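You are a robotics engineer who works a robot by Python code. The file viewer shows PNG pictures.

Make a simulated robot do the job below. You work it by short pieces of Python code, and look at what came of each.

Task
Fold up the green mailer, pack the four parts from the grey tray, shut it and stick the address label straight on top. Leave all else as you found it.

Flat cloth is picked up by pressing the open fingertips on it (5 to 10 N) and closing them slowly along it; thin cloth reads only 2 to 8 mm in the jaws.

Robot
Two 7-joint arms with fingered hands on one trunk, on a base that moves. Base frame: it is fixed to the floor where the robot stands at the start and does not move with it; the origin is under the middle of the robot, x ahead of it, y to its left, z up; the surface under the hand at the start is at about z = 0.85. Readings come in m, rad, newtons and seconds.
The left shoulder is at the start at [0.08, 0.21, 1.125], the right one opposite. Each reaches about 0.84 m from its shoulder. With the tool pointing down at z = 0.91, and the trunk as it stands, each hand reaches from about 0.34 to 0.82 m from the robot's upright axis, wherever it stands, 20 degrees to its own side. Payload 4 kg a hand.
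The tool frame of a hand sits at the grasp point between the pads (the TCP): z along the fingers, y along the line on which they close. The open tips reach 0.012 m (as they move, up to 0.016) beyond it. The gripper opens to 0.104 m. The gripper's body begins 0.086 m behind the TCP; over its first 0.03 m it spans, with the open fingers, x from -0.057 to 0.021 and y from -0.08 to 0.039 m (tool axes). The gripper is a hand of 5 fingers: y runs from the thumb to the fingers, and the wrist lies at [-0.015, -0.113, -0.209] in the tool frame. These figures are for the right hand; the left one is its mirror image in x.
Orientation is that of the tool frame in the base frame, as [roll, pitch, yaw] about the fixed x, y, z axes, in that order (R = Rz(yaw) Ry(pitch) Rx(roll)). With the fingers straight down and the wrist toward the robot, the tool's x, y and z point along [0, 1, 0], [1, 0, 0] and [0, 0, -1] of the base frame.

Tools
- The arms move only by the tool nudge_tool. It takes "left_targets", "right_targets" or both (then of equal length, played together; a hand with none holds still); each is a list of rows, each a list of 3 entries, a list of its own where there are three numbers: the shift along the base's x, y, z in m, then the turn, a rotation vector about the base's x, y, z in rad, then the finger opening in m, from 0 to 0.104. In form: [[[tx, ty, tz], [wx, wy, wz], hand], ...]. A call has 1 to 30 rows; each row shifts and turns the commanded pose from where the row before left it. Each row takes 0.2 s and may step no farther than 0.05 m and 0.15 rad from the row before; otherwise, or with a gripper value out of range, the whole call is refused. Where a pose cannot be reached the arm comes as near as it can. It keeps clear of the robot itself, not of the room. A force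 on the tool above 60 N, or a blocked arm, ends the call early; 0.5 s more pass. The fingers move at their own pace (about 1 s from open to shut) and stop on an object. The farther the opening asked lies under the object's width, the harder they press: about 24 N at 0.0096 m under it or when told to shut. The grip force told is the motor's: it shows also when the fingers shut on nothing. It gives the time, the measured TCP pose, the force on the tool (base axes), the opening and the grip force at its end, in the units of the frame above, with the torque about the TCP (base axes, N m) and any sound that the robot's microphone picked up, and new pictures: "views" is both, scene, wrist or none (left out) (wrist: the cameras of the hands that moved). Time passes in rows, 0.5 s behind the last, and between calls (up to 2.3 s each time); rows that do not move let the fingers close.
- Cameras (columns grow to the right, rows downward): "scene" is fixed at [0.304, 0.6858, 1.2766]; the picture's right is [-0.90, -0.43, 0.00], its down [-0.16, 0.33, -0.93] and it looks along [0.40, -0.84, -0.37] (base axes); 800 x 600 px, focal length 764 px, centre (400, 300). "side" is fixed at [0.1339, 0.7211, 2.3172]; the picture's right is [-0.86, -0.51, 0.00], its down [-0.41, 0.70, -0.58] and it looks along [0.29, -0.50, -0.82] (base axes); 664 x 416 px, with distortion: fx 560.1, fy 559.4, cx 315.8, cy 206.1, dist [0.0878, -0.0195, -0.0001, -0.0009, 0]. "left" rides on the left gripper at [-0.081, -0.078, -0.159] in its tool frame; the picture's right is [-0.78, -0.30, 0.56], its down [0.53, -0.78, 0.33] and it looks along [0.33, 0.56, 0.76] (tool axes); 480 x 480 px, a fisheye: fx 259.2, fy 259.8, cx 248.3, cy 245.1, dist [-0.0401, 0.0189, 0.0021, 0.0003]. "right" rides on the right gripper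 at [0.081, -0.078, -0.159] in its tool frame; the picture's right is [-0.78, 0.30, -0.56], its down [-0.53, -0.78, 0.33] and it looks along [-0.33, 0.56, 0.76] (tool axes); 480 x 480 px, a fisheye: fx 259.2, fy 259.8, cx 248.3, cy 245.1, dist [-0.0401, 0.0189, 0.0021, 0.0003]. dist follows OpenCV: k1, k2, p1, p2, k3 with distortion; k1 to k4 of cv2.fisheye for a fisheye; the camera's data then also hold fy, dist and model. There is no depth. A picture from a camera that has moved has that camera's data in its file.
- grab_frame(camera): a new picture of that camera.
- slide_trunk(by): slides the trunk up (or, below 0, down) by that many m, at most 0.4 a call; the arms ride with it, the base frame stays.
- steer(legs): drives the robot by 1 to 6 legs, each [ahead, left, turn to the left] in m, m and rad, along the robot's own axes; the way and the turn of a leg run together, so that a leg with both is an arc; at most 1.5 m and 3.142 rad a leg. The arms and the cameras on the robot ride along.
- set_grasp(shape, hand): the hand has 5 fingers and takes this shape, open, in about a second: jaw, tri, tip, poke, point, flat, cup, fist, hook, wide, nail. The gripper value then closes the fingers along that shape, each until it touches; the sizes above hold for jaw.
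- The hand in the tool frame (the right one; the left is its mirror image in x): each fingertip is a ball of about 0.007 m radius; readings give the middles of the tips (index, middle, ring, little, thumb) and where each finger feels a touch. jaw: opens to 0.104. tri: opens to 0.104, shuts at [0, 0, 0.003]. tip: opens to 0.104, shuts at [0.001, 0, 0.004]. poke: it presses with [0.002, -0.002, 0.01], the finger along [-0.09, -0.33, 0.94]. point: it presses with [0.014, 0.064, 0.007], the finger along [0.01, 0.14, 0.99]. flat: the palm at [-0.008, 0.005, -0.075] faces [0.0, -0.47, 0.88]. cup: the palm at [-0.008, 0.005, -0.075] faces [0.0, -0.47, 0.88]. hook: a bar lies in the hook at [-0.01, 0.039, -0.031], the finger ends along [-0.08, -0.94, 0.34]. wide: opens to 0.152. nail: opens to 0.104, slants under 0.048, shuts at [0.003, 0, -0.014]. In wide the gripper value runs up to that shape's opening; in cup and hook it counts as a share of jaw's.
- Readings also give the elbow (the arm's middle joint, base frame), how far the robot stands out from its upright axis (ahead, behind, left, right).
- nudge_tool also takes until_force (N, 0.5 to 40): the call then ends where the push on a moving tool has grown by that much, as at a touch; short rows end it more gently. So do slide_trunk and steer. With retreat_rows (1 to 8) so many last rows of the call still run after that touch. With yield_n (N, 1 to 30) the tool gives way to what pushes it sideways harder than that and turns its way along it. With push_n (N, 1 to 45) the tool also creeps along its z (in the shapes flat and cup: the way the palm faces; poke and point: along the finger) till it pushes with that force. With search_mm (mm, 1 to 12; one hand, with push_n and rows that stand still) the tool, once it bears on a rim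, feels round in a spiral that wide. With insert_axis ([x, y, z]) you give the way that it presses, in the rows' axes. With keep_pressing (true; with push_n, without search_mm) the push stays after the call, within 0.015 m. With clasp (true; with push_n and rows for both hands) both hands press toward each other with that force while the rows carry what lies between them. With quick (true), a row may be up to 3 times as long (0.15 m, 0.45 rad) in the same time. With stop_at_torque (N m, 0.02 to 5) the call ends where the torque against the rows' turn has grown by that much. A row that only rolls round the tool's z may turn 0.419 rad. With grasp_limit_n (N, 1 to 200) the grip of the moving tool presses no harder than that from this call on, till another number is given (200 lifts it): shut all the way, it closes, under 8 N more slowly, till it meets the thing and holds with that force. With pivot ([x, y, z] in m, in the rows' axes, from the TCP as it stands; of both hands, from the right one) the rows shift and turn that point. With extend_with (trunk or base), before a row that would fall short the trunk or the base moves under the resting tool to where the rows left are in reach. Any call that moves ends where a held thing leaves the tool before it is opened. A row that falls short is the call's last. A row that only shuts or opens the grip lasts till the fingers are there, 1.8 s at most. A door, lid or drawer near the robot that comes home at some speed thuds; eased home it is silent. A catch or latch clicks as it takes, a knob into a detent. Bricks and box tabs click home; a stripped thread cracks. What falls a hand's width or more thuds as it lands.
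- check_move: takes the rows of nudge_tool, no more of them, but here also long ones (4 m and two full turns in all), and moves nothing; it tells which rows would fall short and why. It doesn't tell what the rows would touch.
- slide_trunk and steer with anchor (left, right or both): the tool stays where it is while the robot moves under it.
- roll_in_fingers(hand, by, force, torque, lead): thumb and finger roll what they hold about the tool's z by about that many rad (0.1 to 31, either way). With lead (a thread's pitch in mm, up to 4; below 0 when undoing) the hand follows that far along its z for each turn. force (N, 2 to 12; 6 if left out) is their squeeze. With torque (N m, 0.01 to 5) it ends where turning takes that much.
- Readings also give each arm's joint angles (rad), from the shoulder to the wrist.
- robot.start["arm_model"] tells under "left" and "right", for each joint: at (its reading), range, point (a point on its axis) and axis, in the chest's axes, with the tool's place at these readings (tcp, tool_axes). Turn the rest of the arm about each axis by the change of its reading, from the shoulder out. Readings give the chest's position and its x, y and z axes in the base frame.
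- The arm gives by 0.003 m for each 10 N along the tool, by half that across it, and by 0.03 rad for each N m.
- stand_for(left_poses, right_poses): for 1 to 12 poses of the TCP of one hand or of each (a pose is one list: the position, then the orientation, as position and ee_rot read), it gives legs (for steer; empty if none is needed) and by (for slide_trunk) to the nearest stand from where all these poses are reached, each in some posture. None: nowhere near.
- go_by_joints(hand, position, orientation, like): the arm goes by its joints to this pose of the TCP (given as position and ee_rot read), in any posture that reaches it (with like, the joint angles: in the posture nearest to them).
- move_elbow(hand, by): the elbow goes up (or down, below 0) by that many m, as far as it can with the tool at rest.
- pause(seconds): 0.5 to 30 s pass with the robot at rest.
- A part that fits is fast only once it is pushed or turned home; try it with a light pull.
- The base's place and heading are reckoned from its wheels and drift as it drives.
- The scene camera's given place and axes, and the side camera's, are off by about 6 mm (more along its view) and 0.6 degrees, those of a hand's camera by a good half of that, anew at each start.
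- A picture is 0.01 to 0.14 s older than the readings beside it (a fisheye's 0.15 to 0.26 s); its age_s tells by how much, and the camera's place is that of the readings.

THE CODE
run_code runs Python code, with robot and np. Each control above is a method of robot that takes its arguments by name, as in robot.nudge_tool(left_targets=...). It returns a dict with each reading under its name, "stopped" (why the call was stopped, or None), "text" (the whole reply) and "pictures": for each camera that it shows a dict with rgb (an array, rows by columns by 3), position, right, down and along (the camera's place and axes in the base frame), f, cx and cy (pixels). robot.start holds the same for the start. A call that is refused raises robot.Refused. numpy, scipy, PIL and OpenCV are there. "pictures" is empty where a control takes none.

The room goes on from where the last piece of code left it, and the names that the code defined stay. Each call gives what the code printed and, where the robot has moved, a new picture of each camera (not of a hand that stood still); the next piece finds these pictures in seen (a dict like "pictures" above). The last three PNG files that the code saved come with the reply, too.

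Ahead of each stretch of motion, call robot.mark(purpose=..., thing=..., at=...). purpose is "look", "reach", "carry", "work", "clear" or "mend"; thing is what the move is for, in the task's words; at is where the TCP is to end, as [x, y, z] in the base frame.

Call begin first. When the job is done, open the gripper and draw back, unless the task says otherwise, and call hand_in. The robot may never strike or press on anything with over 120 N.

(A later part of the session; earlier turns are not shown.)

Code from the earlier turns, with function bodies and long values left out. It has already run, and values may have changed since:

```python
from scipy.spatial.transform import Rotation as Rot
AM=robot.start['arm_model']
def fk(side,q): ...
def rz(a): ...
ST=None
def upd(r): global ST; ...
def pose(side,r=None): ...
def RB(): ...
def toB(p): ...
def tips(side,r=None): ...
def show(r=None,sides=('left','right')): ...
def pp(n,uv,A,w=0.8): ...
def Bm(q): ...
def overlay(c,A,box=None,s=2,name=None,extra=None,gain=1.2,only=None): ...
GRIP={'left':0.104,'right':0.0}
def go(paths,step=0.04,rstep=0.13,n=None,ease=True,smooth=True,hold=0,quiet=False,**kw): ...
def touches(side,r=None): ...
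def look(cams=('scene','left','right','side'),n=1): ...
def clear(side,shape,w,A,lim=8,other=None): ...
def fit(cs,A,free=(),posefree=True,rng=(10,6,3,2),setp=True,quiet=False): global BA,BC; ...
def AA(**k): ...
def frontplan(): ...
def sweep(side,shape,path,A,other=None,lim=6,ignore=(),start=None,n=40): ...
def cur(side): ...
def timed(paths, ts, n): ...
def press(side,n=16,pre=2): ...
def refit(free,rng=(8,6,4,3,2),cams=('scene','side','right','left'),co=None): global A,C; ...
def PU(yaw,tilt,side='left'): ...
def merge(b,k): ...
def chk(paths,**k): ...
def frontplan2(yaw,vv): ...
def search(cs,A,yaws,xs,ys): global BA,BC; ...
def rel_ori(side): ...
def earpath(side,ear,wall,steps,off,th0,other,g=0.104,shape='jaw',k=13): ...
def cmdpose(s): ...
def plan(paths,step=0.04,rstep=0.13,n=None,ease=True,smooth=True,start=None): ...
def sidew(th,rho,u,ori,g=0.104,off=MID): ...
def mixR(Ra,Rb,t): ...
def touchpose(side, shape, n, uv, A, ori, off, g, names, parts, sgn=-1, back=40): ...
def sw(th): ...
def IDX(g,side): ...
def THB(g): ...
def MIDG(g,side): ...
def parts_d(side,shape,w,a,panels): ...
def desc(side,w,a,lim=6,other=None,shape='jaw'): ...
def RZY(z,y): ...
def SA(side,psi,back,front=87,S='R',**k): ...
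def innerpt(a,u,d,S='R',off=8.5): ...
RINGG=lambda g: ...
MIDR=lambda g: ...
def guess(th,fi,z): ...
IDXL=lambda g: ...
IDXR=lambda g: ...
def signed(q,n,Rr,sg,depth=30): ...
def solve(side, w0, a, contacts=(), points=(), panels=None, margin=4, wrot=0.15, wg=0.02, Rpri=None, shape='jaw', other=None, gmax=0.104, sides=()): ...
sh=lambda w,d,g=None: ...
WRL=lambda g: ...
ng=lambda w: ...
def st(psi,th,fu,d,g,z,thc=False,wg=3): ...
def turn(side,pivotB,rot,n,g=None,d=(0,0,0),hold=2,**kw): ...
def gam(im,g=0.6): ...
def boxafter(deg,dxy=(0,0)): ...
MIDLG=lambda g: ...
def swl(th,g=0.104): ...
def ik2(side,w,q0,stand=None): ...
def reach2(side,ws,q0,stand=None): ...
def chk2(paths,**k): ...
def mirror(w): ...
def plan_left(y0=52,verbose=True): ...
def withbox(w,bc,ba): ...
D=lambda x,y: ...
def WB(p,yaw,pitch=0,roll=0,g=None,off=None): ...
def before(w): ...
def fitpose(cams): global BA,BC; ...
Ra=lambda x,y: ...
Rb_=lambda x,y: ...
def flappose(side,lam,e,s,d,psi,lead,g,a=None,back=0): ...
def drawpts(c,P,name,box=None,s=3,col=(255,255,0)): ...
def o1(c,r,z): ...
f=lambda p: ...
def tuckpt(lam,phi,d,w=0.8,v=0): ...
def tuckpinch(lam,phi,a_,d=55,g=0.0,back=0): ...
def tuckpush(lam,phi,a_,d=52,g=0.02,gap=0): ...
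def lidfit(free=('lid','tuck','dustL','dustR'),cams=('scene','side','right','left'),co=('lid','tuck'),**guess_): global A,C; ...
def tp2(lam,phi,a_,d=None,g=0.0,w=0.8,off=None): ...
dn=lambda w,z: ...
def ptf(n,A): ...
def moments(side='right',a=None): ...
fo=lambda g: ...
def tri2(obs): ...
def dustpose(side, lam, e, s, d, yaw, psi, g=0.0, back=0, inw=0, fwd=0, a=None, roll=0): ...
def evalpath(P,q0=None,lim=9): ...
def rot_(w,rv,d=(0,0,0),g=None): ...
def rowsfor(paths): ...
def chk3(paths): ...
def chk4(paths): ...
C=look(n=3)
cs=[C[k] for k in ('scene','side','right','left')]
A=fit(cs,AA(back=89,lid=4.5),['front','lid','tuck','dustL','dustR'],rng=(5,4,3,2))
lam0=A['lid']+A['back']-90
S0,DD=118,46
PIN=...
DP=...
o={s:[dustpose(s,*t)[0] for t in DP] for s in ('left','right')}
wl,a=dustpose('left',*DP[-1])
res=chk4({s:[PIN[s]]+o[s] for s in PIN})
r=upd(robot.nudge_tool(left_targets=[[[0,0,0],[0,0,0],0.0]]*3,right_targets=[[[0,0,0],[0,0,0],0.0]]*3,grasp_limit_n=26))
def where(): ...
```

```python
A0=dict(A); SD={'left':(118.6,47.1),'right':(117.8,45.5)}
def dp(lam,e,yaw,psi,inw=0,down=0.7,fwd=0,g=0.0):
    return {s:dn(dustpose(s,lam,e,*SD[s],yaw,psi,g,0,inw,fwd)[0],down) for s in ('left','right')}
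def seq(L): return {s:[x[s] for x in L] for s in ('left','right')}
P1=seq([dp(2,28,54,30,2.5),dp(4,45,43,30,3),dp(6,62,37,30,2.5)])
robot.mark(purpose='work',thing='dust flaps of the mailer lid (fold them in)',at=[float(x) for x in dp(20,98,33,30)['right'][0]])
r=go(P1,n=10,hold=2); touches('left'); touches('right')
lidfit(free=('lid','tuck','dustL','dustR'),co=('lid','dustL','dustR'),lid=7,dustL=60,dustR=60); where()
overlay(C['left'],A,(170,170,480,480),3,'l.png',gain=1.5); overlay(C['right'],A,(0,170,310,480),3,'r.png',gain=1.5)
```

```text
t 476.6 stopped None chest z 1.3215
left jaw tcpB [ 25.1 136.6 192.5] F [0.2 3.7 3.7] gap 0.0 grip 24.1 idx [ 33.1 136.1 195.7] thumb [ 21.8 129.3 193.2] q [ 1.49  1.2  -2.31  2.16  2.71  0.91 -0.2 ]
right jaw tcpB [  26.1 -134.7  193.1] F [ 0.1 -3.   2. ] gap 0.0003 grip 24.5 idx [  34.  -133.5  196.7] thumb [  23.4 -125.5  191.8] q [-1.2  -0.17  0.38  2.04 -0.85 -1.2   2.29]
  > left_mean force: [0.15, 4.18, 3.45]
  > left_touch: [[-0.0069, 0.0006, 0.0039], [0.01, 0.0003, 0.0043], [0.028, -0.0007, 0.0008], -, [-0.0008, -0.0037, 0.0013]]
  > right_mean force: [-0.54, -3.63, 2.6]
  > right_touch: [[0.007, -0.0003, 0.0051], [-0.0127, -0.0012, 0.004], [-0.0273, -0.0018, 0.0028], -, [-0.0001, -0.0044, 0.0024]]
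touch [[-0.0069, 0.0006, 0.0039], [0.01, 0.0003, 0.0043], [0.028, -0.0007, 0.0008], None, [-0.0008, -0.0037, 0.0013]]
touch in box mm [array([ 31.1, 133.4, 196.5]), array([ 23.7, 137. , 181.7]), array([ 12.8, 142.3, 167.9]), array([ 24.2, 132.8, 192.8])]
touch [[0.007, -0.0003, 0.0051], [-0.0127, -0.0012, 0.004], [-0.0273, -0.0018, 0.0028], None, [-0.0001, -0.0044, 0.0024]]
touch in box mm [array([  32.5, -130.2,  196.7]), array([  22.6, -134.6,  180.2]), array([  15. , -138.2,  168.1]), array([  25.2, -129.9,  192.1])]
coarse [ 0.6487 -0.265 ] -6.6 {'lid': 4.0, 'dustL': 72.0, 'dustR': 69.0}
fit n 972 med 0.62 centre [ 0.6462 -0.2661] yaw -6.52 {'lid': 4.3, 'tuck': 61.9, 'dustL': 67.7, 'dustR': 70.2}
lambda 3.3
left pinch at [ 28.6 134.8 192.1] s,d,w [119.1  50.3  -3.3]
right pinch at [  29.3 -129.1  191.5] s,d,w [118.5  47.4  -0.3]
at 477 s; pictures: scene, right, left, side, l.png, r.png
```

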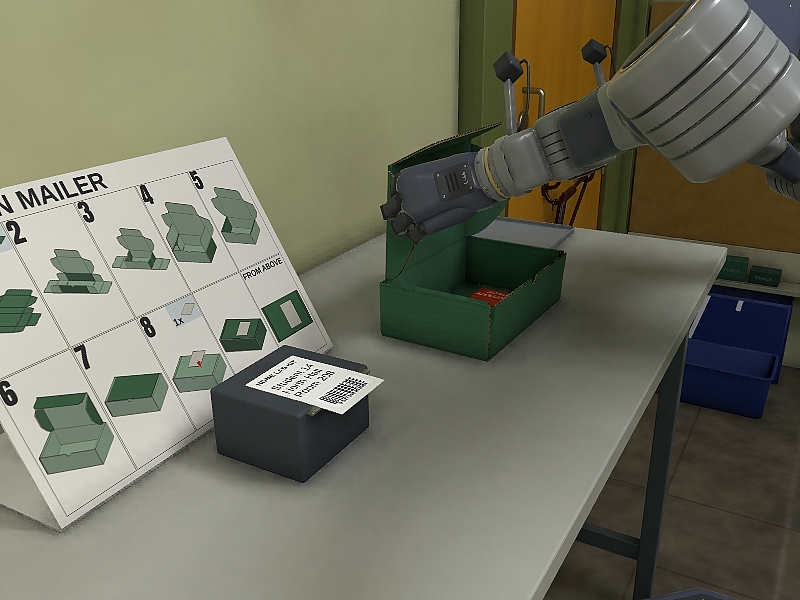

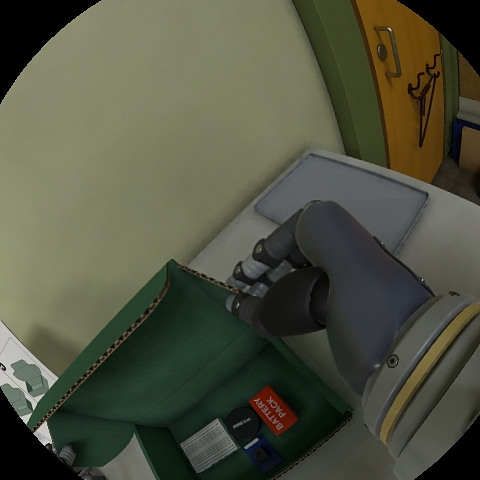

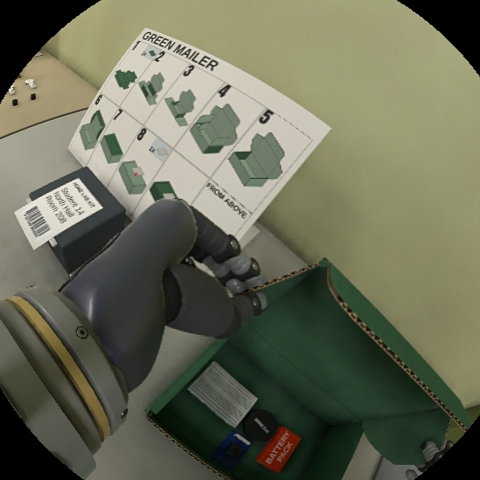

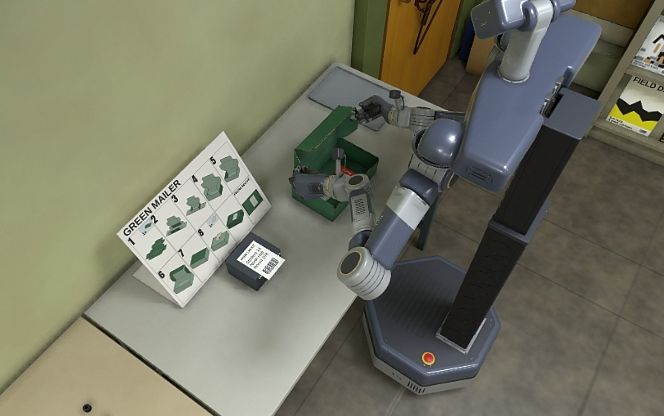

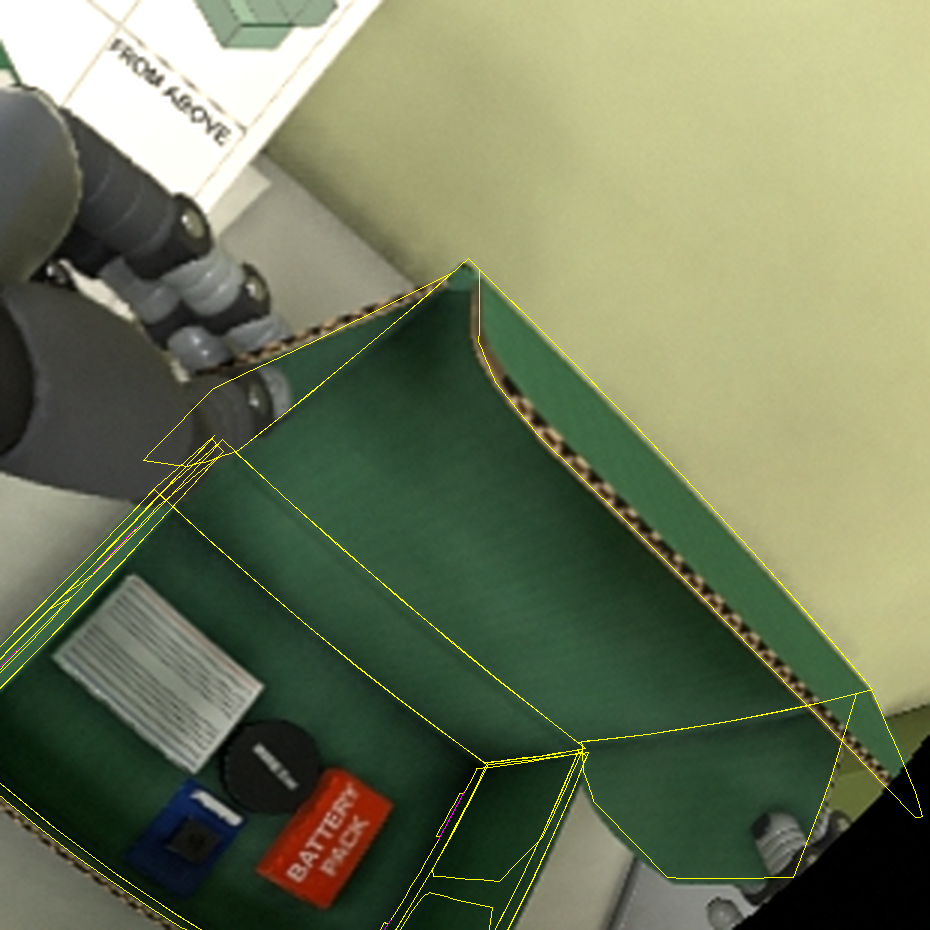

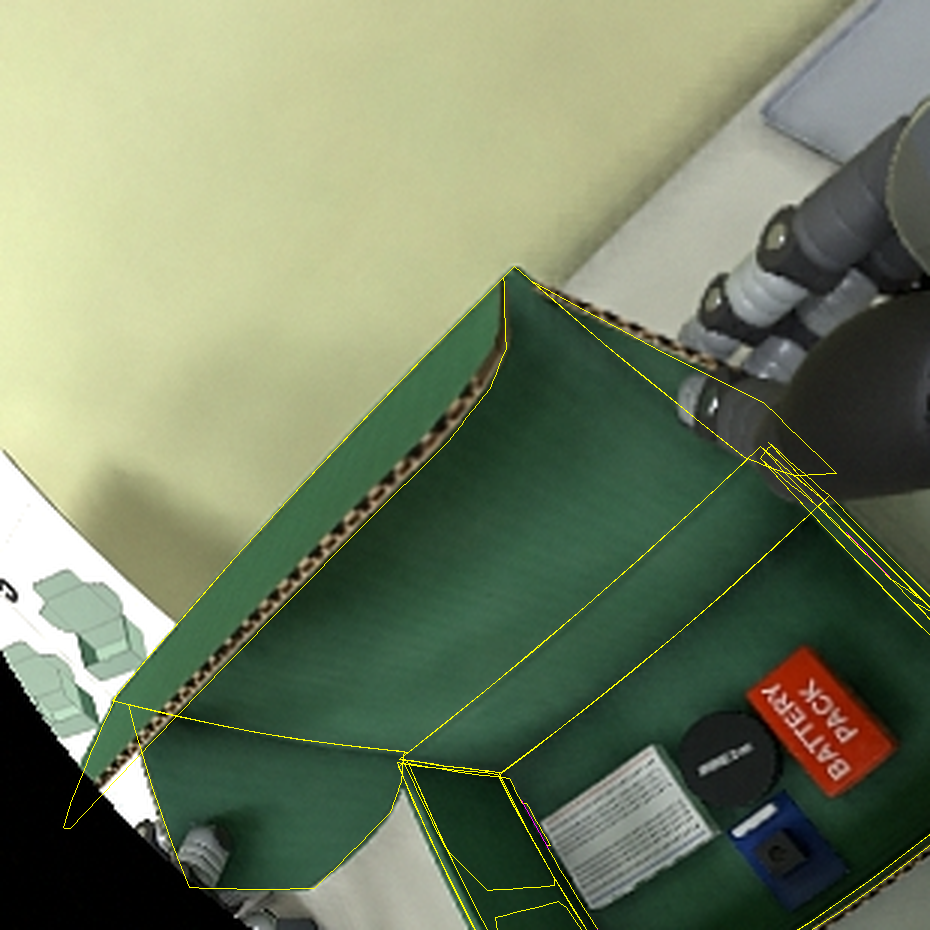

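```python
A0=dict(A); SD={'left':(119,49),'right':(118.5,47.6)}
P2=seq([dp(7,84,34,30,1.5,0.5),dp(14,98,33,30,1.0,0.5,2),dp(22,99,33,30,1.0,0.5,4)])
P3=seq([dp(34,97,34,28,1.0,0.5,5),dp(46,94,35,26,1.0,0.5,6)])
res=chk4({s:P2[s]+P3[s] for s in P2}); print(res, ST['left_elbow'],ST['right_elbow'])
reach2('left',P2['left']+P3['left'],ST['left_joint angles'])
if 'every' in res[0]:
    r=go(P2,n=9,hold=2,grasp_limit_n=14); touches('left'); touches('right'); print(ST['left_elbow'],ST['right_elbow'])
    lidfit(free=('lid','tuck','dustL','dustR'),co=('lid','dustL','dustR'),lid=23,dustL=98,dustR=98); where()
    overlay(C['left'],A,(130,170,480,480),2.8,'l.png',gain=1.7); overlay(C['right'],A,(0,170,350,480),2.8,'r.png',gain=1.7)
```

```text
['left hand would fall short: row 4, 5 (row 4: joint 3 at its end (1 is at the shoulder); short by 0.018 m and 0.017 rad; another posture of the arm reaches the last pose; with extend_with the robot looks for a place from which the rows are in reach)'] [0.3374, 0.1684, 1.2254] [0.2377, -0.5933, 1.0285]
   e0.000 [ 1.4  1.2 -2.3  2.2  2.8  1.   0. ] elbow [0.37 0.17 1.23]
   e0.000 [ 1.4  1.2 -2.4  2.2  2.7  1.1  0.1] elbow [0.37 0.16 1.21]
   e0.000 [ 1.4  1.2 -2.5  2.2  2.6  1.1  0.2] elbow [0.36 0.16 1.21]
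   e0.042 [ 1.6  1.1 -2.6  2.2  2.4  1.   0.2] elbow [0.32 0.16 1.2 ]
   e0.105 [ 1.8  1.  -2.6  2.1  2.2  0.9  0.2] elbow [0.26 0.15 1.18]
at 477 s; pictures: scene, side
```

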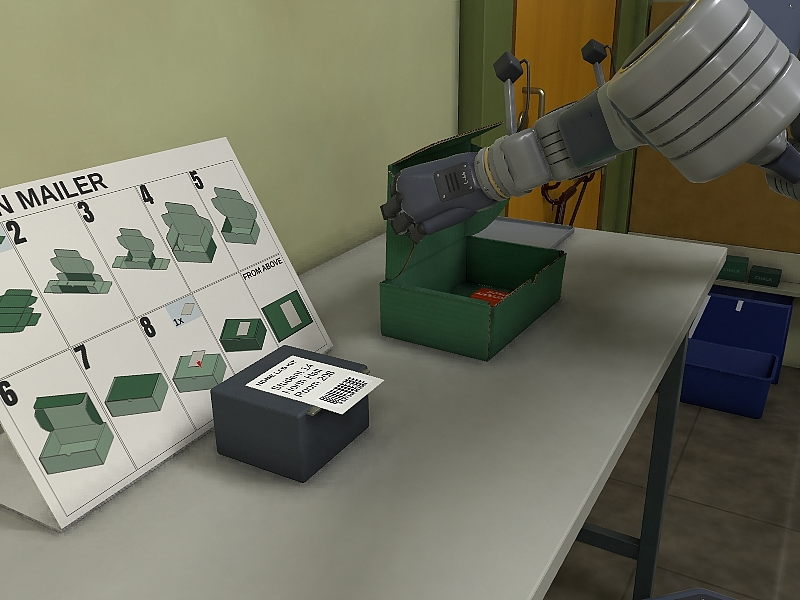

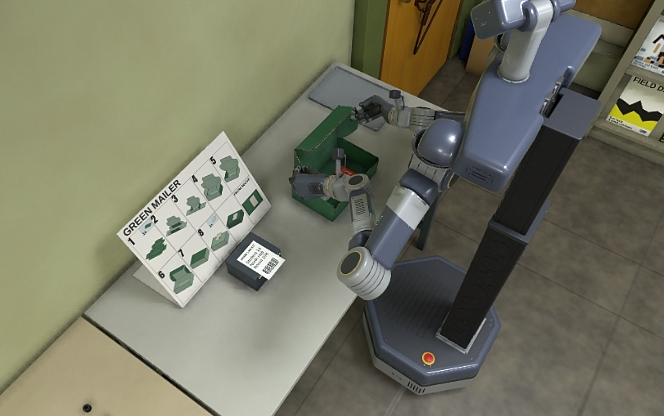

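```python
def selfmotion(side,q0,sgn,n=60,st=0.08):
    cp=np.array(ST['chest position']); Rc=rz(np.degrees(ST['robot x, y, heading'][2])); rg=np.array(AM[side]['range']); q=np.array(q0,float); p0,R0__,_,_=fk(side,q); prev=None; out=[]
    for k in range(n):
        pp_,RR,P_,A_=fk(side,q); J=np.vstack([np.cross(A_,pp_-P_).T,0.3*A_.T]); nv=np.linalg.svd(J)[2][-1]
        if prev is None:
            dz=(fk(side,q+1e-3*nv)[2][3]-P_[3])[2]; nv*=np.sign(dz)*sgn
        elif nv@prev<0: nv=-nv
        prev=nv; q=q+st*nv
        for _ in range(3):
            pp_,RR,P_,A_=fk(side,q); e=np.r_[p0-pp_,0.3*Rot.from_matrix(R0__@RR.T).as_rotvec()]; J=np.vstack([np.cross(A_,pp_-P_).T,0.3*A_.T]); q=q+np.linalg.pinv(J)@e
        out.append((q.copy(),cp+Rc@P_[3],((q<rg[:,0])|(q>rg[:,1])).nonzero()[0]+1))
    return out
for q,el,bad in selfmotion('left',ST['left_joint angles'],-1,70)[::4]: print(np.round(q,2),np.round(el,2),bad)
print(AM['left']['range'])
```

```text
[ 1.52  1.16 -2.3   2.16  2.72  0.89 -0.26] [0.33 0.17 1.21] []
[ 1.66  1.02 -2.26  2.16  2.77  0.81 -0.49] [0.29 0.15 1.17] []
[ 1.8   0.88 -2.25  2.16  2.85  0.76 -0.73] [0.25 0.12 1.14] []
[ 1.94  0.75 -2.25  2.16  2.93  0.72 -0.96] [0.23 0.09 1.11] [1 5]
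[ 2.09  0.64 -2.29  2.16  3.03  0.69 -1.2 ] [0.21 0.05 1.09] [1 5]
[ 2.26  0.54 -2.36  2.16  3.13  0.68 -1.41] [0.2  0.01 1.07] [1 5]
[ 2.46  0.45 -2.46  2.16  3.21  0.69 -1.61] [ 0.19 -0.02  1.06] [1 5]
[ 2.67  0.39 -2.6   2.16  3.28  0.7  -1.78] [ 0.19 -0.05  1.05] [1 3 5]
[ 2.9   0.35 -2.77  2.16  3.34  0.71 -1.92] [ 0.19 -0.08  1.05] [1 3 5]
[ 3.13  0.33 -2.94  2.16  3.38  0.73 -2.04] [ 0.19 -0.11  1.04] [1 3 5]
[ 3.37  0.32 -3.12  2.16  3.42  0.75 -2.14] [ 0.19 -0.13  1.04] [1 3 5]
[ 3.6   0.32 -3.31  2.16  3.46  0.77 -2.25] [ 0.2  -0.15  1.04] [1 3 5]
[ 3.84  0.34 -3.49  2.16  3.49  0.8  -2.35] [ 0.2  -0.18  1.05] [1 3 5]
[ 4.08  0.38 -3.66  2.16  3.52  0.83 -2.47] [ 0.21 -0.2   1.05] [1 3 5]
[ 4.31  0.45 -3.81  2.16  3.55  0.88 -2.61] [ 0.23 -0.23  1.06] [1 3 5]
[ 4.53  0.54 -3.93  2.16  3.58  0.93 -2.77] [ 0.25 -0.27  1.07] [1 3 5]
[ 4.73  0.66 -4.01  2.16  3.59  1.01 -2.96] [ 0.28 -0.31  1.09] [1 3 5]
[ 4.91  0.81 -4.04  2.16  3.59  1.09 -3.15] [ 0.32 -0.34  1.12] [1 3 5 7]
[[-1.8675, 1.8675], [-1.15192, 2.16421], [-2.56563, 2.56563], [0.03491, 2.56563], [-2.86234, 2.86234], [-2.00713, 2.00713], [-3.00197, 3.00197]]
at 477 s; pictures: none, as the robot has not moved
```

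```python
def margin(side,ws,stand,q0=None):
    rg=np.array(AM[side]['range']); q=np.array(ST[side+'_joint angles'] if q0 is None else q0); worst=9; emax=0
    L=[cur(side)]+list(ws); P=[]
    for a,b in zip(L[:-1],L[1:]):
        for t in (0.5,1): P.append((a[0]+(b[0]-a[0])*t,mixR(a[1],b[1],t)))
    for w in [L[0]]+P:
        q,e,el=ik2(side,w,q,stand); emax=max(emax,e); worst=min(worst,np.min(np.minimum(q-rg[:,0],rg[:,1]-q)))
    return round(emax,3),round(float(worst),2),np.round(q,1).tolist()
cp=np.array(ST['chest position']); hd=ST['robot x, y, heading'][2]
for name,d in (('here',(0,0,0)),('down.08',(0,0,-0.08)),('up.1',(0,0,0.1)),('back.06',(-0.06,0,0)),('back.1',(-0.1,0,0)),('back.14',(-0.14,0,0)),('right.08',(0,-0.08,0)),('back.08 right.05',(-0.08,-0.05,0)),('back.1 down.05',(-0.1,0,-0.05))):
    st=np.r_[cp+rz(np.degrees(hd))@np.array(d),hd]
    print(name,[margin(s,P2[s]+P3[s],st) for s in ('left','right')])
for yaw,psi in ((35,40),(35,15),(45,26),(55,26),(45,40)):
    ws=[dustpose('left',l,e,119,49,yaw,psi)[0] for l,e in ((7,84),(14,98),(22,99),(34,97),(46,94))]
    print(yaw,psi,margin('left',ws,None))
```

```text
here [(np.float64(0.105), 0.0, [1.8, 1.0, -2.6, 2.1, 2.2, 0.9, 0.2]), (np.float64(0.0), 0.29, [0.3, -0.7, -0.8, 1.9, -1.4, -0.5, 2.7])]
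down.08 [(np.float64(0.083), 0.0, [1.6, 1.2, -2.6, 2.3, 2.4, 1.0, 0.2]), (np.float64(0.0), 0.37, [0.3, -0.7, -1.0, 2.1, -1.2, -0.7, 2.4])]
up.1 [(np.float64(0.154), 0.0, [1.9, 0.8, -2.6, 1.7, 1.9, 0.8, 0.5]), (np.float64(0.0), 0.17, [0.7, -0.7, -0.7, 1.5, 0.7, 0.3, 0.5])]
back.06 [(np.float64(0.032), 0.0, [1.4, 1.0, -2.5, 2.0, 2.4, 0.9, 0.3]), (np.float64(0.0), 0.32, [0.9, -0.8, -0.9, 1.8, -1.1, -0.2, 2.0])]
back.1 [(np.float64(0.063), 0.0, [1.4, 1.0, -2.4, 1.9, 2.5, 0.8, 0.2]), (np.float64(0.0), 0.35, [-0.1, -0.1, -0.6, 1.7, -1.0, -0.9, 2.6])]
back.14 [(np.float64(0.092), 0.0, [1.3, 0.9, -2.2, 1.8, 2.6, 0.8, 0.1]), (np.float64(0.0), 0.39, [-0.8, -0.0, 0.1, 1.6, -0.9, -0.9, 2.6])]
right.08 [(np.float64(0.042), 0.0, [1.9, 1.2, -2.6, 2.0, 2.0, 0.6, 0.5]), (np.float64(0.0), 0.07, [-0.1, -0.1, -1.0, 1.7, -1.2, -1.3, 2.9])]
back.08 right.05 [(np.float64(0.018), 0.0, [1.5, 1.1, -2.5, 1.9, 2.4, 0.8, 0.4]), (np.float64(0.0), 0.19, [-0.7, -0.0, -0.3, 1.7, -1.0, -1.1, 2.8])]
back.1 down.05 [(np.float64(0.124), 0.0, [-1.4, -0.7, 0.9, 2.0, 2.8, 0.7, -0.5]), (np.float64(0.0), 0.47, [-0.5, -0.1, -0.2, 1.9, -0.9, -1.0, 2.5])]
35 40 (np.float64(0.107), 0.0, [1.4, 1.2, -2.6, 2.2, 2.7, 1.0, 0.2])
35 15 (np.float64(0.149), 0.0, [1.9, 1.0, -2.6, 2.0, 1.8, 0.9, 0.5])
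45 26 (np.float64(0.045), 0.0, [1.8, 1.1, -2.6, 2.0, 2.1, 0.5, 0.4])
55 26 (np.float64(0.009), 0.0, [1.8, 1.2, -2.6, 1.9, 1.7, 0.4, 0.9])
45 40 (np.float64(0.006), 0.0, [1.4, 1.3, -2.6, 2.1, 2.6, 0.7, 0.4])
at 477 s; pictures: none, as the robot has not moved
```

```python
def ikfree(side,w,q0,stand):
    cp=np.array(stand[:3]); Rc=rz(np.degrees(stand[3])); p=Rc.T@(w[0]-cp); Rm=Rc.T@w[1]; q=np.array(q0,float)
    for k in range(40):
        pp_,RR,P_,A_=fk(side,q); e=np.r_[p-pp_,0.3*Rot.from_matrix(Rm@RR.T).as_rotvec()]
        if np.linalg.norm(e)<1e-4: break
        J=np.vstack([np.cross(A_,pp_-P_).T,0.3*A_.T]); dq=J.T@np.linalg.solve(J@J.T+1e-5*np.eye(6),e); q=q+dq*min(1,0.3/np.abs(dq).max())
    return q,J if k else None
def bestq(side,w,q0,stand):
    rg=np.array(AM[side]['range']); mg=lambda q:float(np.min(np.minimum(q-rg[:,0],rg[:,1]-q)))
    q,_=ikfree(side,w,q0,stand)
    for st in (0.15,0.05):
        for it in range(10):
            pp_,RR,P_,A_=fk(side,q); nv=np.linalg.svd(np.vstack([np.cross(A_,pp_-P_).T,0.3*A_.T]))[2][-1]
            c=[ikfree(side,w,q+sg*st*nv,stand)[0] for sg in (1,-1)]; b=max(c,key=mg)
            if mg(b)>mg(q)+1e-3: q=b
            else: break
    return q,mg(q)
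def margins(side,ws,stand=None,q0=None):
    stand=np.r_[cp,hd] if stand is None else stand; q=np.array(ST[side+'_joint angles'] if q0 is None else q0); out=[]
    for w in ws: q,m=bestq(side,w,q,stand); out.append(round(m,2))
    return out,np.round(q,1).tolist()
LE=((6,65),(7,84),(14,98),(22,99),(34,97),(46,94))
for name,d in (('here',(0,0,0)),('down.08',(0,0,-0.08)),('up.1',(0,0,0.1)),('back.06',(-0.06,0,0)),('back.1',(-0.1,0,0)),('right.08',(0,-0.08,0)),('back.06 right.05',(-0.06,-0.05,0))):
    st=np.r_[cp+rz(np.degrees(hd))@np.array(d),hd]
    print(name,margins('left',[cur('left')]+P2['left']+P3['left'],st))
for yaw,psi in ((35,35),(35,45),(42,26),(42,35),(42,45),(50,26),(50,35)):
    ws=[dustpose('left',l,e,119,49,yaw,psi)[0] for l,e in LE]
    wl,a=dustpose('left',46,94,119,49,yaw,psi)
    print(yaw,psi,margins('left',ws),clear('left','jaw',wl,a,7))
```

```text
here ([0.16, 0.08, 0.16, 0.08, -0.07, -0.17], [1.8, 1.0, -2.7, 2.1, 2.2, 0.9, 0.2])
down.08 ([-0.07, -0.21, -0.15, -0.04, 0.11, -0.05], [1.8, 1.1, -2.6, 2.3, 2.4, 0.9, -0.0])
up.1 ([0.14, 0.09, 0.01, -0.07, -0.17, -0.24], [1.8, 0.8, -2.8, 1.7, 1.9, 0.8, 0.5])
back.06 ([0.0, -0.09, -0.02, 0.06, 0.19, 0.07], [1.7, 0.9, -2.5, 2.0, 2.4, 0.7, 0.0])
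back.1 ([-0.07, -0.18, -0.12, -0.05, 0.15, 0.25], [1.6, 0.8, -2.3, 1.9, 2.6, 0.7, -0.1])
right.08 ([0.24, 0.18, 0.17, 0.11, 0.01, -0.07], [1.9, 1.2, -2.6, 2.0, 2.0, 0.6, 0.5])
back.06 right.05 ([0.13, 0.03, 0.05, 0.12, 0.2, 0.11], [1.8, 1.0, -2.5, 1.9, 2.4, 0.6, 0.1])
35 35 ([-0.03, -0.1, -0.02, 0.06, 0.06, -0.03], [1.8, 1.0, -2.6, 2.1, 2.6, 0.8, -0.1]) dustL:th2 -4; dustL:idx1 -3; dustL:mid1 -3; tuck:th0 -2; tuck:th1 2; dustL:ring1 4; dustL:th1 5;
35 45 ([-0.25, -0.35, -0.41, -0.4, -0.19, -0.06], [1.1, 1.5, -2.6, 2.2, 2.9, 1.1, 0.5]) tuck:th0 -4; dustL:th2 -4; dustL:idx1 -3; dustL:mid1 -3; tuck:th1 -1; dustL:th1 4; dustL:ring1 5;
42 26 ([0.24, 0.22, 0.16, 0.08, -0.02, -0.09], [1.9, 1.0, -2.7, 2.0, 2.2, 0.5, 0.2]) dustL:th2 -6; dustL:idx1 -4; dustL:mid1 -4; dustL:ring1 3; sideL:lit1 4; spineL:lit1 4; dustL:th1 5; earFL:lit1 5; innerL:lit1 6;
42 35 ([0.05, 0.04, 0.1, 0.12, 0.09, 0.01], [1.8, 1.0, -2.6, 2.1, 2.7, 0.6, -0.1]) dustL:th2 -5; dustL:idx1 -4; dustL:mid1 -4; dustL:ring1 4; tuck:th0 4; dustL:th1 5;
42 45 ([-0.19, -0.13, -0.06, -0.05, -0.01, 0.02], [1.3, 1.4, -2.5, 2.2, 2.8, 0.8, 0.4]) dustL:th2 -6; dustL:idx1 -4; dustL:mid1 -4; tuck:th0 2; dustL:th1 4; dustL:ring1 5; tuck:th1 5;
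50 26 ([0.27, 0.25, 0.19, 0.13, 0.04, -0.03], [1.9, 1.1, -2.6, 2.0, 1.9, 0.4, 0.5]) dustL:th2 -7; dustL:idx1 -5; dustL:mid1 -4; dustL:ring1 2; sideL:lit1 3; spineL:lit1 3; earFL:lit1 5; innerL:lit1 5; dustL:th1 6;
50 35 ([0.14, 0.15, 0.17, 0.16, 0.12, 0.06], [1.8, 1.1, -2.5, 2.0, 2.6, 0.3, -0.0]) dustL:th2 -7; dustL:idx1 -5; dustL:mid1 -4; dustL:ring1 4; dustL:th1 5; sideL:lit1 6; spineL:lit1 6;
at 477 s; pictures: none, as the robot has not moved
```

```python
def dp2(lam,e,yl,pl,yr,pr,inw=1.0,down=0.5,fwd=0,g=0.0):
    return {'left':dn(dustpose('left',lam,e,*SD['left'],yl,pl,g,0,inw,fwd)[0],down),'right':dn(dustpose('right',lam,e,*SD['right'],yr,pr,g,0,inw,fwd)[0],down)}
for yl,pl,bk in ((38,32,0),(42,34,0),(45,35,0),(38,32,20),(40,33,20),(42,34,15),(38,32,35),(36,30,45)):
    L=[dp2(7,84,38,30,35,30),dp2(14,98,yl-1,30,34,30),dp2(22,99,yl,31,34,30),dp2(34,97,yl,pl,35,28,fwd=-bk/2),dp2(46,94,yl,pl,36,27,fwd=-bk)]
    PP=seq(L); print(yl,pl,bk,[x[:110] for x in chk4(PP)],margins('left',PP['left'])[0])
```

```text
38 32 0 ['left hand would fall short: row 5 (row 5: joint 1, 3 at its end (1 is at the shoulder); short by 0.022 m and 0'] [0.12, 0.16, 0.13, 0.03, -0.06]
42 34 0 ['left hand would fall short: row 5 (row 5: joint 1, 3 at its end (1 is at the shoulder); short by 0.004 m and 0'] [0.12, 0.17, 0.14, 0.08, -0.0]
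45 35 0 ['every row is in reach'] [0.12, 0.18, 0.15, 0.1, 0.03]
38 32 20 ['every row is in reach'] [0.12, 0.16, 0.13, 0.07, 0.02]
40 33 20 ['every row is in reach'] [0.12, 0.17, 0.14, 0.1, 0.05]
42 34 15 ['every row is in reach'] [0.12, 0.17, 0.14, 0.11, 0.06]
38 32 35 ['every row is in reach'] [0.12, 0.16, 0.13, 0.1, 0.09]
36 30 45 ['every row is in reach'] [0.12, 0.16, 0.12, 0.09, 0.09]
at 477 s; pictures: scene, side
```

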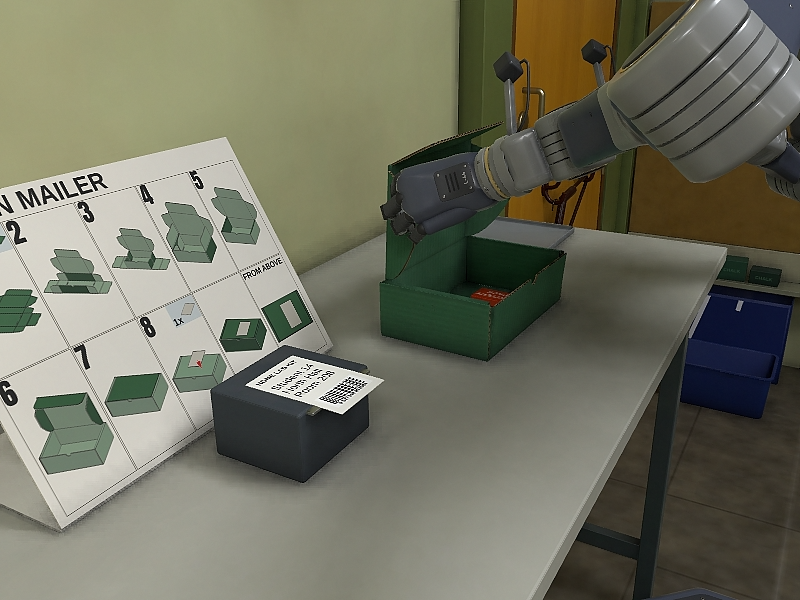

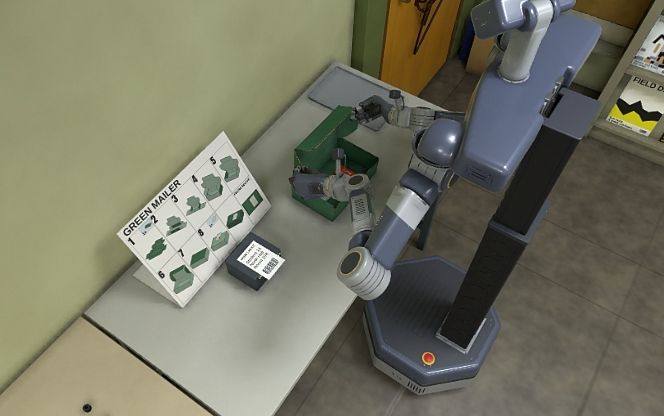

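```python
P2=seq([dp2(7,84,38,30,37,30,1.5),dp2(14,98,39,30,38,30),dp2(22,99,40,31,38,30)])
r=go(P2,n=9,hold=2,grasp_limit_n=10); touches('left'); touches('right'); print(ST['left_elbow'],ST['right_elbow'])
lidfit(free=('lid','tuck','dustL','dustR'),co=('lid','dustL','dustR'),lid=23,dustL=98,dustR=98); where()
overlay(C['left'],A,(130,170,480,480),2.8,'l.png',gain=1.7); overlay(C['right'],A,(0,170,350,480),2.8,'r.png',gain=1.7)
```

```text
t 479.0 stopped None chest z 1.3212
left jaw tcpB [-11.7 109.5 170.7] F [-2.5  9.5  4.8] gap 0.0 grip 9.9 idx [ -1.8 111.7 170.3] thumb [-17.4  95.7 172. ] q [ 1.61  1.14 -2.46  2.19  2.64  0.81  0.04]
right jaw tcpB [ -11.2 -110.5  170. ] F [ -1.4 -10.4   5.7] gap 0.0003 grip 9.8 idx [  -0.5 -112.7  171. ] thumb [-15.6 -97.5 172.1] q [-1.22 -0.25  0.25  2.04 -0.84 -1.23  2.7 ]
  > left_mean force: [-1.1, 10.7, 5.58]
  > left_touch: [[-0.0077, 0.005, 0.009], [0.0068, 0.0075, 0.0127], -, -, [0.0012, -0.0126, -0.0044]]
  > right_mean force: [-2.85, -9.45, 4.75]
  > right_touch: [[0.0081, 0.0039, 0.0082], [-0.0093, 0.0091, 0.0139], -, -, [-0.0014, -0.0125, -0.0043]]
touch [[-0.0077, 0.005, 0.009], [0.0068, 0.0075, 0.0127], None, None, [0.0012, -0.0126, -0.0044]]
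touch in box mm [array([  1. , 108.1, 172.2]), array([ -2.5, 106.9, 157.5]), array([-21.8, 102.4, 175.8])]
touch [[0.0081, 0.0039, 0.0082], [-0.0093, 0.0091, 0.0139], None, None, [-0.0014, -0.0125, -0.0043]]
touch in box mm [array([   0.6, -109. ,  172.7]), array([  -1.3, -108.8,  153.8]), array([ -21.3, -103.1,  174.5])]
[0.3064, 0.1629, 1.211] [0.2315, -0.616, 1.0361]
coarse [ 0.6462 -0.2661] -6.52 {'lid': 23.0, 'dustL': 98.0, 'dustR': 110.0}
fit n 977 med 0.63 centre [ 0.6505 -0.266 ] yaw -6.19 {'lid': 23.3, 'tuck': 58.0, 'dustL': 92.1, 'dustR': 102.2}
lambda 22.3
left pinch at [-14.3 103.5 168.6] s,d,w [121.8  52.6   7.3]
right pinch at [ -13.9 -105.7  168.6] s,d,w [121.7  52.1  -4.1]
at 479 s; pictures: scene, right, left, side, l.png, r.png
```

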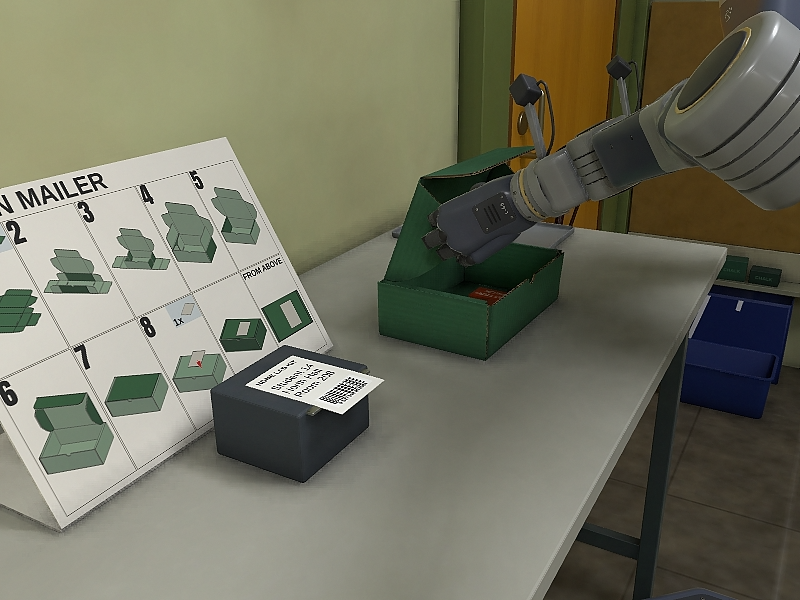

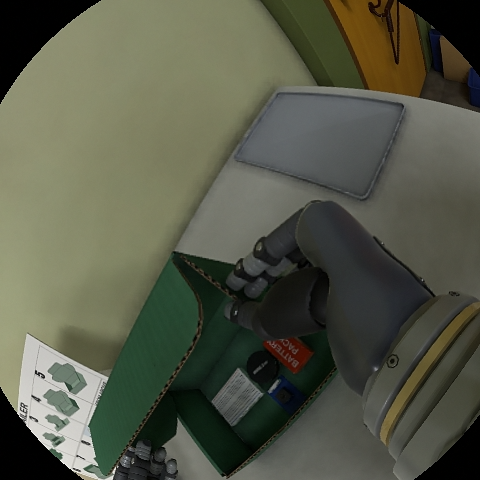

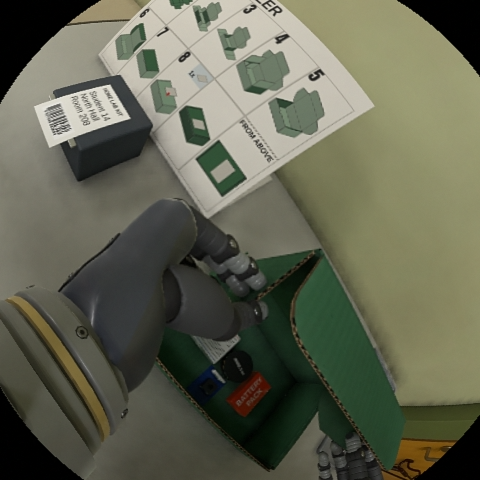

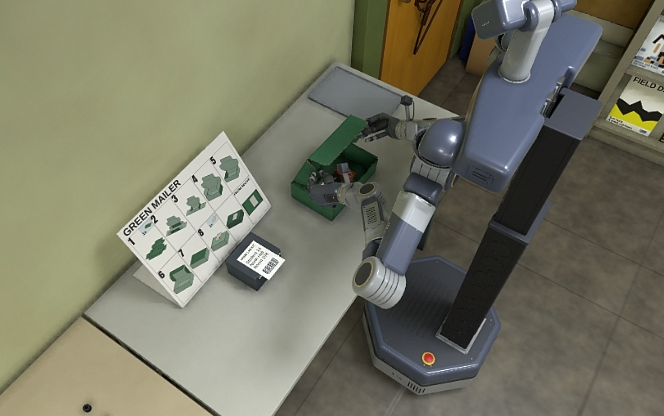

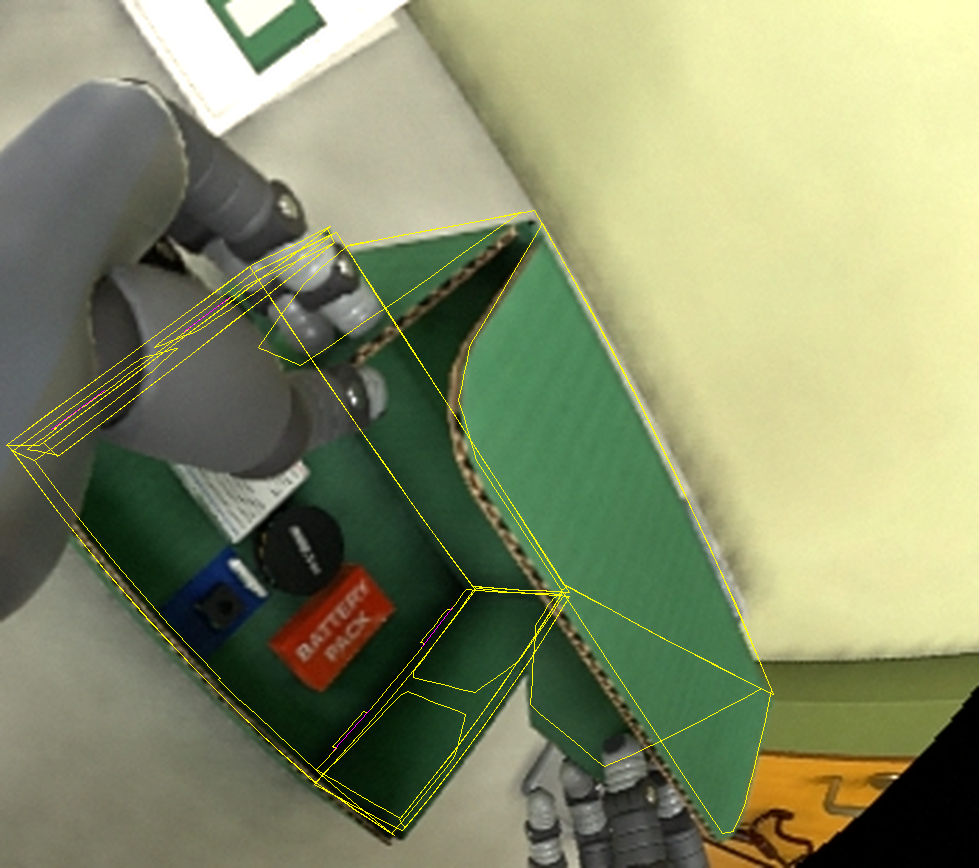

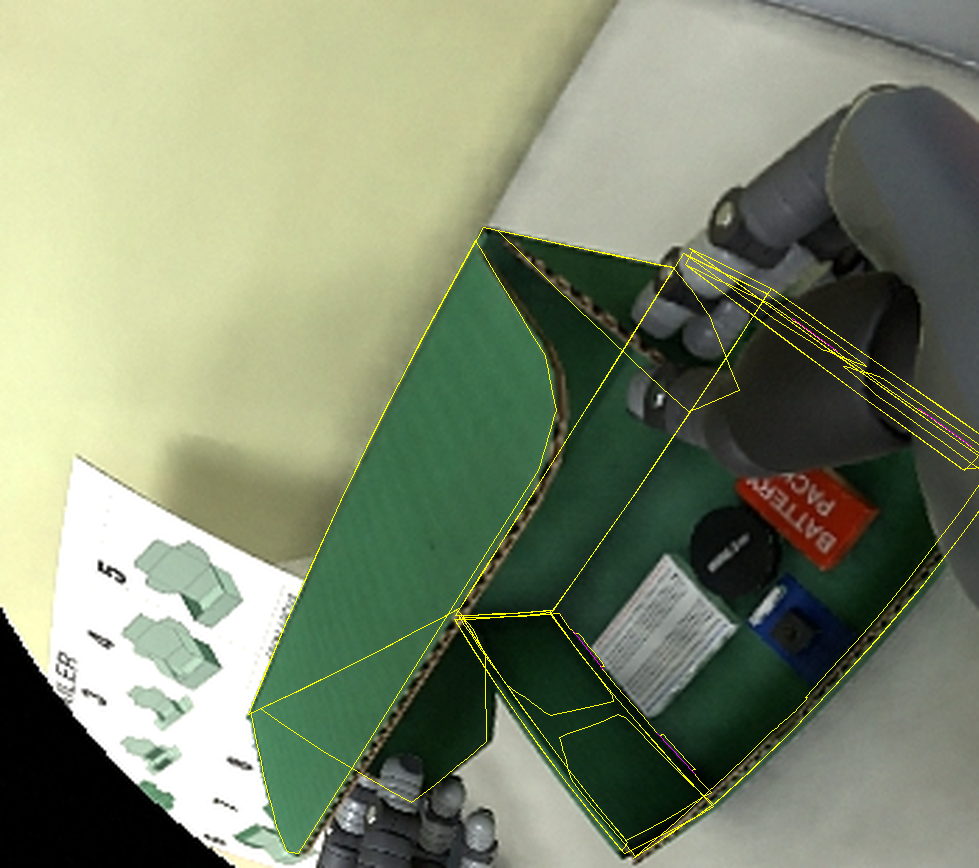

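```python
A.update(dustL=99,dustR=99); A0=dict(A)
for s,S,sg in (('left','L',1),('right','R',-1)):
    p,Rm=pose(s); T=toB(tips(s))*1e3; Rp,tp=ptf('dust'+S,A); loc=(T-tp)@Rp; print(s,np.round(np.c_[loc[:,0]-154,sg*loc[:,1]-112,loc[:,2]],1).tolist(),np.round((tips(s)-p)@Rm*1e3,1).tolist())
def fpose(side,lam,e,yaw,psi,g,s=121,d=43,out=0,fwd=0,down=0):
    S='L' if side=='left' else 'R'; sg=1 if side=='left' else -1
    w,a=dustpose(side,lam,e,s,d,yaw,psi); q=pp('dust'+S,[(154+s,sg*(112+d))],a,-7.0)[0]+np.array([-fwd,sg*out,-down])
    off=np.array([-sg*0.0062,g/2+0.0072,0.0042]); return (Bm(q)-w[1]@off,w[1],g),a
def fp2(lam,e,yl,pl,yr,pr,g,**k): return {'left':fpose('left',lam,e,yl,pl,g,**k)[0],'right':fpose('right',lam,e,yr,pr,g,**k)[0]}
F1=[fp2(22.5,99,42,31,41,30,0.024)]
F2=[fp2(34,99,46,33,44,30,0.024,down=1.5,fwd=1),fp2(48,96,50,35,47,30,0.024,down=2,fwd=1)]
for (lam,e),x in zip(((22.5,99),(34,99),(48,96)),F1+F2):
    a=fpose('left',lam,e,40,30,0)[1]
    for s in x: print(s,np.round(toB(x[s][0])*1e3,1),clear(s,'jaw',x[s],a,10))
PP=seq(F1+F2); print(chk4(PP),margins('left',PP['left'])[0],margins('right',PP['right'])[0])
for s in ('left','right'): print(np.round(toB(cmdpose(s)[0])*1e3,1),np.round(toB(pose(s)[0])*1e3,1))
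```

```text
left [[120.0, 43.0, -5.2], [108.8, 54.0, -8.7], [106.7, 73.2, -9.0], [104.8, 88.7, -16.8], [127.4, 59.2, 8.4]] [[-4.8, 7.0, 5.5], [10.9, 10.3, 5.4], [27.5, 2.7, -0.9], [41.5, 2.0, -11.3], [2.6, -14.1, 4.3]]
right [[120.6, 42.4, -7.2], [107.5, 53.8, -9.8], [105.1, 72.3, -12.1], [104.0, 90.9, -17.8], [127.3, 58.2, 5.9]] [[6.2, 6.9, 5.8], [-10.9, 10.2, 7.2], [-27.1, 4.5, -0.6], [-42.7, 0.7, -11.6], [-1.1, -13.3, 4.0]]
left [-23.1 101.5 174.3] dustL:idx1 -0; dustL:mid1 1; dustL:ring1 7;
right [ -23.  -101.2  173.9] dustR:idx1 -0; dustR:mid1 1; dustR:ring1 7;
left [-41.8 102.6 154.5] dustL:idx1 -0; dustL:mid1 1; dustL:ring1 10;
right [ -41.7 -102.   153.4] dustR:idx1 -0; dustR:mid1 1; dustR:ring1 9;
left [-57.5 106.1 127.7] dustL:idx1 -0; dustL:mid1 1; tuck:th1 2; sideL:lit1 5; spineL:lit1 5; tuck:th0 7; earFL:lit1 8; front:lit1 8; innerL:lit1 9; tuck:th2 9; dustL:ring1 10;
right [ -57.4 -105.2  125.9] dustR:idx1 -0; dustR:mid1 1; sideR:lit1 3; spineR:lit1 3; tuck:th1 4; tuck:th0 5; earFR:lit1 5; innerR:lit1 6; front:lit1 8; dustR:ring1 10;
['every row is in reach'] [0.12, 0.06, 0.01] [0.5, 0.52, 0.57]
[-13.8 106.2 169.2] [-15.3 109.  170.7]
[ -14.7 -107.9  168.3] [ -16.  -110.9  170. ]
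at 479 s; pictures: scene, side
```

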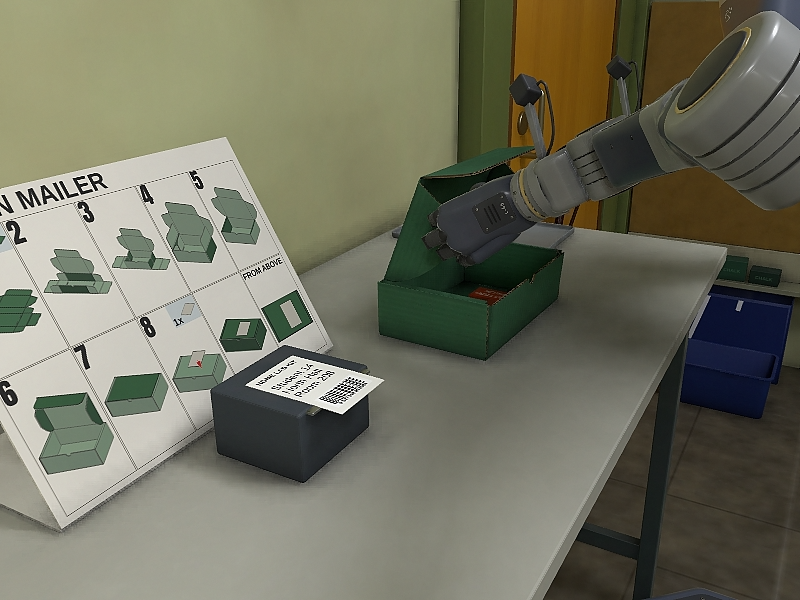

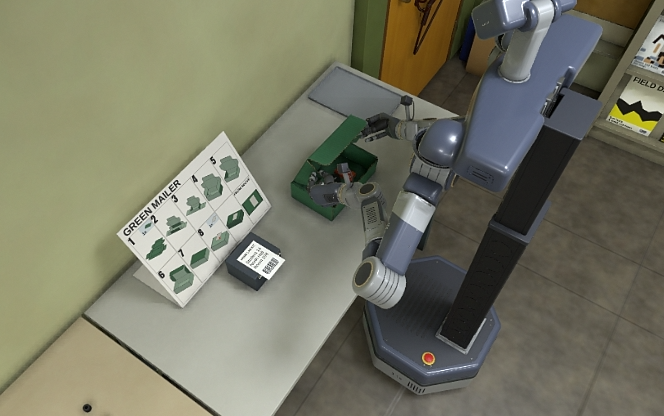

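```python
G1=0.018
F1=[fp2(22.5,100,42,31,41,30,G1,down=0.5)]
r=go(seq(F1),n=3,ease=False,hold=3); touches('left'); touches('right')
def tipsflap():
    for s,S,sg in (('left','L',1),('right','R',-1)):
        T=toB(tips(s))*1e3; Rp,tp=ptf('dust'+S,A); loc=(T-tp)@Rp; print(s,np.round(np.c_[loc[:,0]-154,sg*loc[:,1]-112,loc[:,2]][[0,1,4]],1).tolist())
lidfit(free=('lid','tuck'),co=('lid',),dustL=99,dustR=99); tipsflap()
overlay(C['left'],A,(130,170,480,480),2.8,'l.png',gain=1.7); overlay(C['right'],A,(0,170,350,480),2.8,'r.png',gain=1.7)
```

```text
t 481.4 stopped None chest z 1.3214
left jaw tcpB [-21.4  97.6 169.9] F [0.4 1.7 0.8] gap 0.0174 grip 0.0 idx [ -7.3 105.6 167.7] thumb [-28.9  84.  174.9] q [ 1.59  1.21 -2.48  2.18  2.59  0.71  0.14]
right jaw tcpB [-22.2 -99.7 169.5] F [ 0.1 -1.8  0.4] gap 0.017 grip 0.1 idx [  -7.4 -107.5  167.8] thumb [-30.  -84.9 174.8] q [-1.22 -0.3   0.27  2.07 -0.76 -1.12  2.67]
  > left_mean force: [0.24, 1.36, 0.35]
  > left_touch: [[-0.0092, 0.0155, 0.0106], -, -, -, -]
  > right_mean force: [0.15, -1.37, 0.08]
  > right_touch: [[0.0087, 0.0135, 0.0116], -, -, -, -]
touch [[-0.0092, 0.0155, 0.0106], None, None, None, None]
touch in box mm [array([ -0.9, 101.5, 168.2])]
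touch [[0.0087, 0.0135, 0.0116], None, None, None, None]
touch in box mm [array([  -2.6, -101.9,  167.9])]
coarse [ 0.6505 -0.266 ] -6.19 {'lid': 11.3}
fit n 1008 med 0.88 centre [ 0.651  -0.2659] yaw -6.85 {'lid': 12.5, 'tuck': 56.9}
lambda 11.5
left [[107.9, 69.3, -3.4], [94.8, 79.5, -5.1], [119.2, 91.9, 15.1]]
right [[107.5, 66.6, -5.4], [94.4, 77.3, -7.9], [119.0, 90.9, 13.4]]
at 481 s; pictures: scene, right, left, side, l.png, r.png
```

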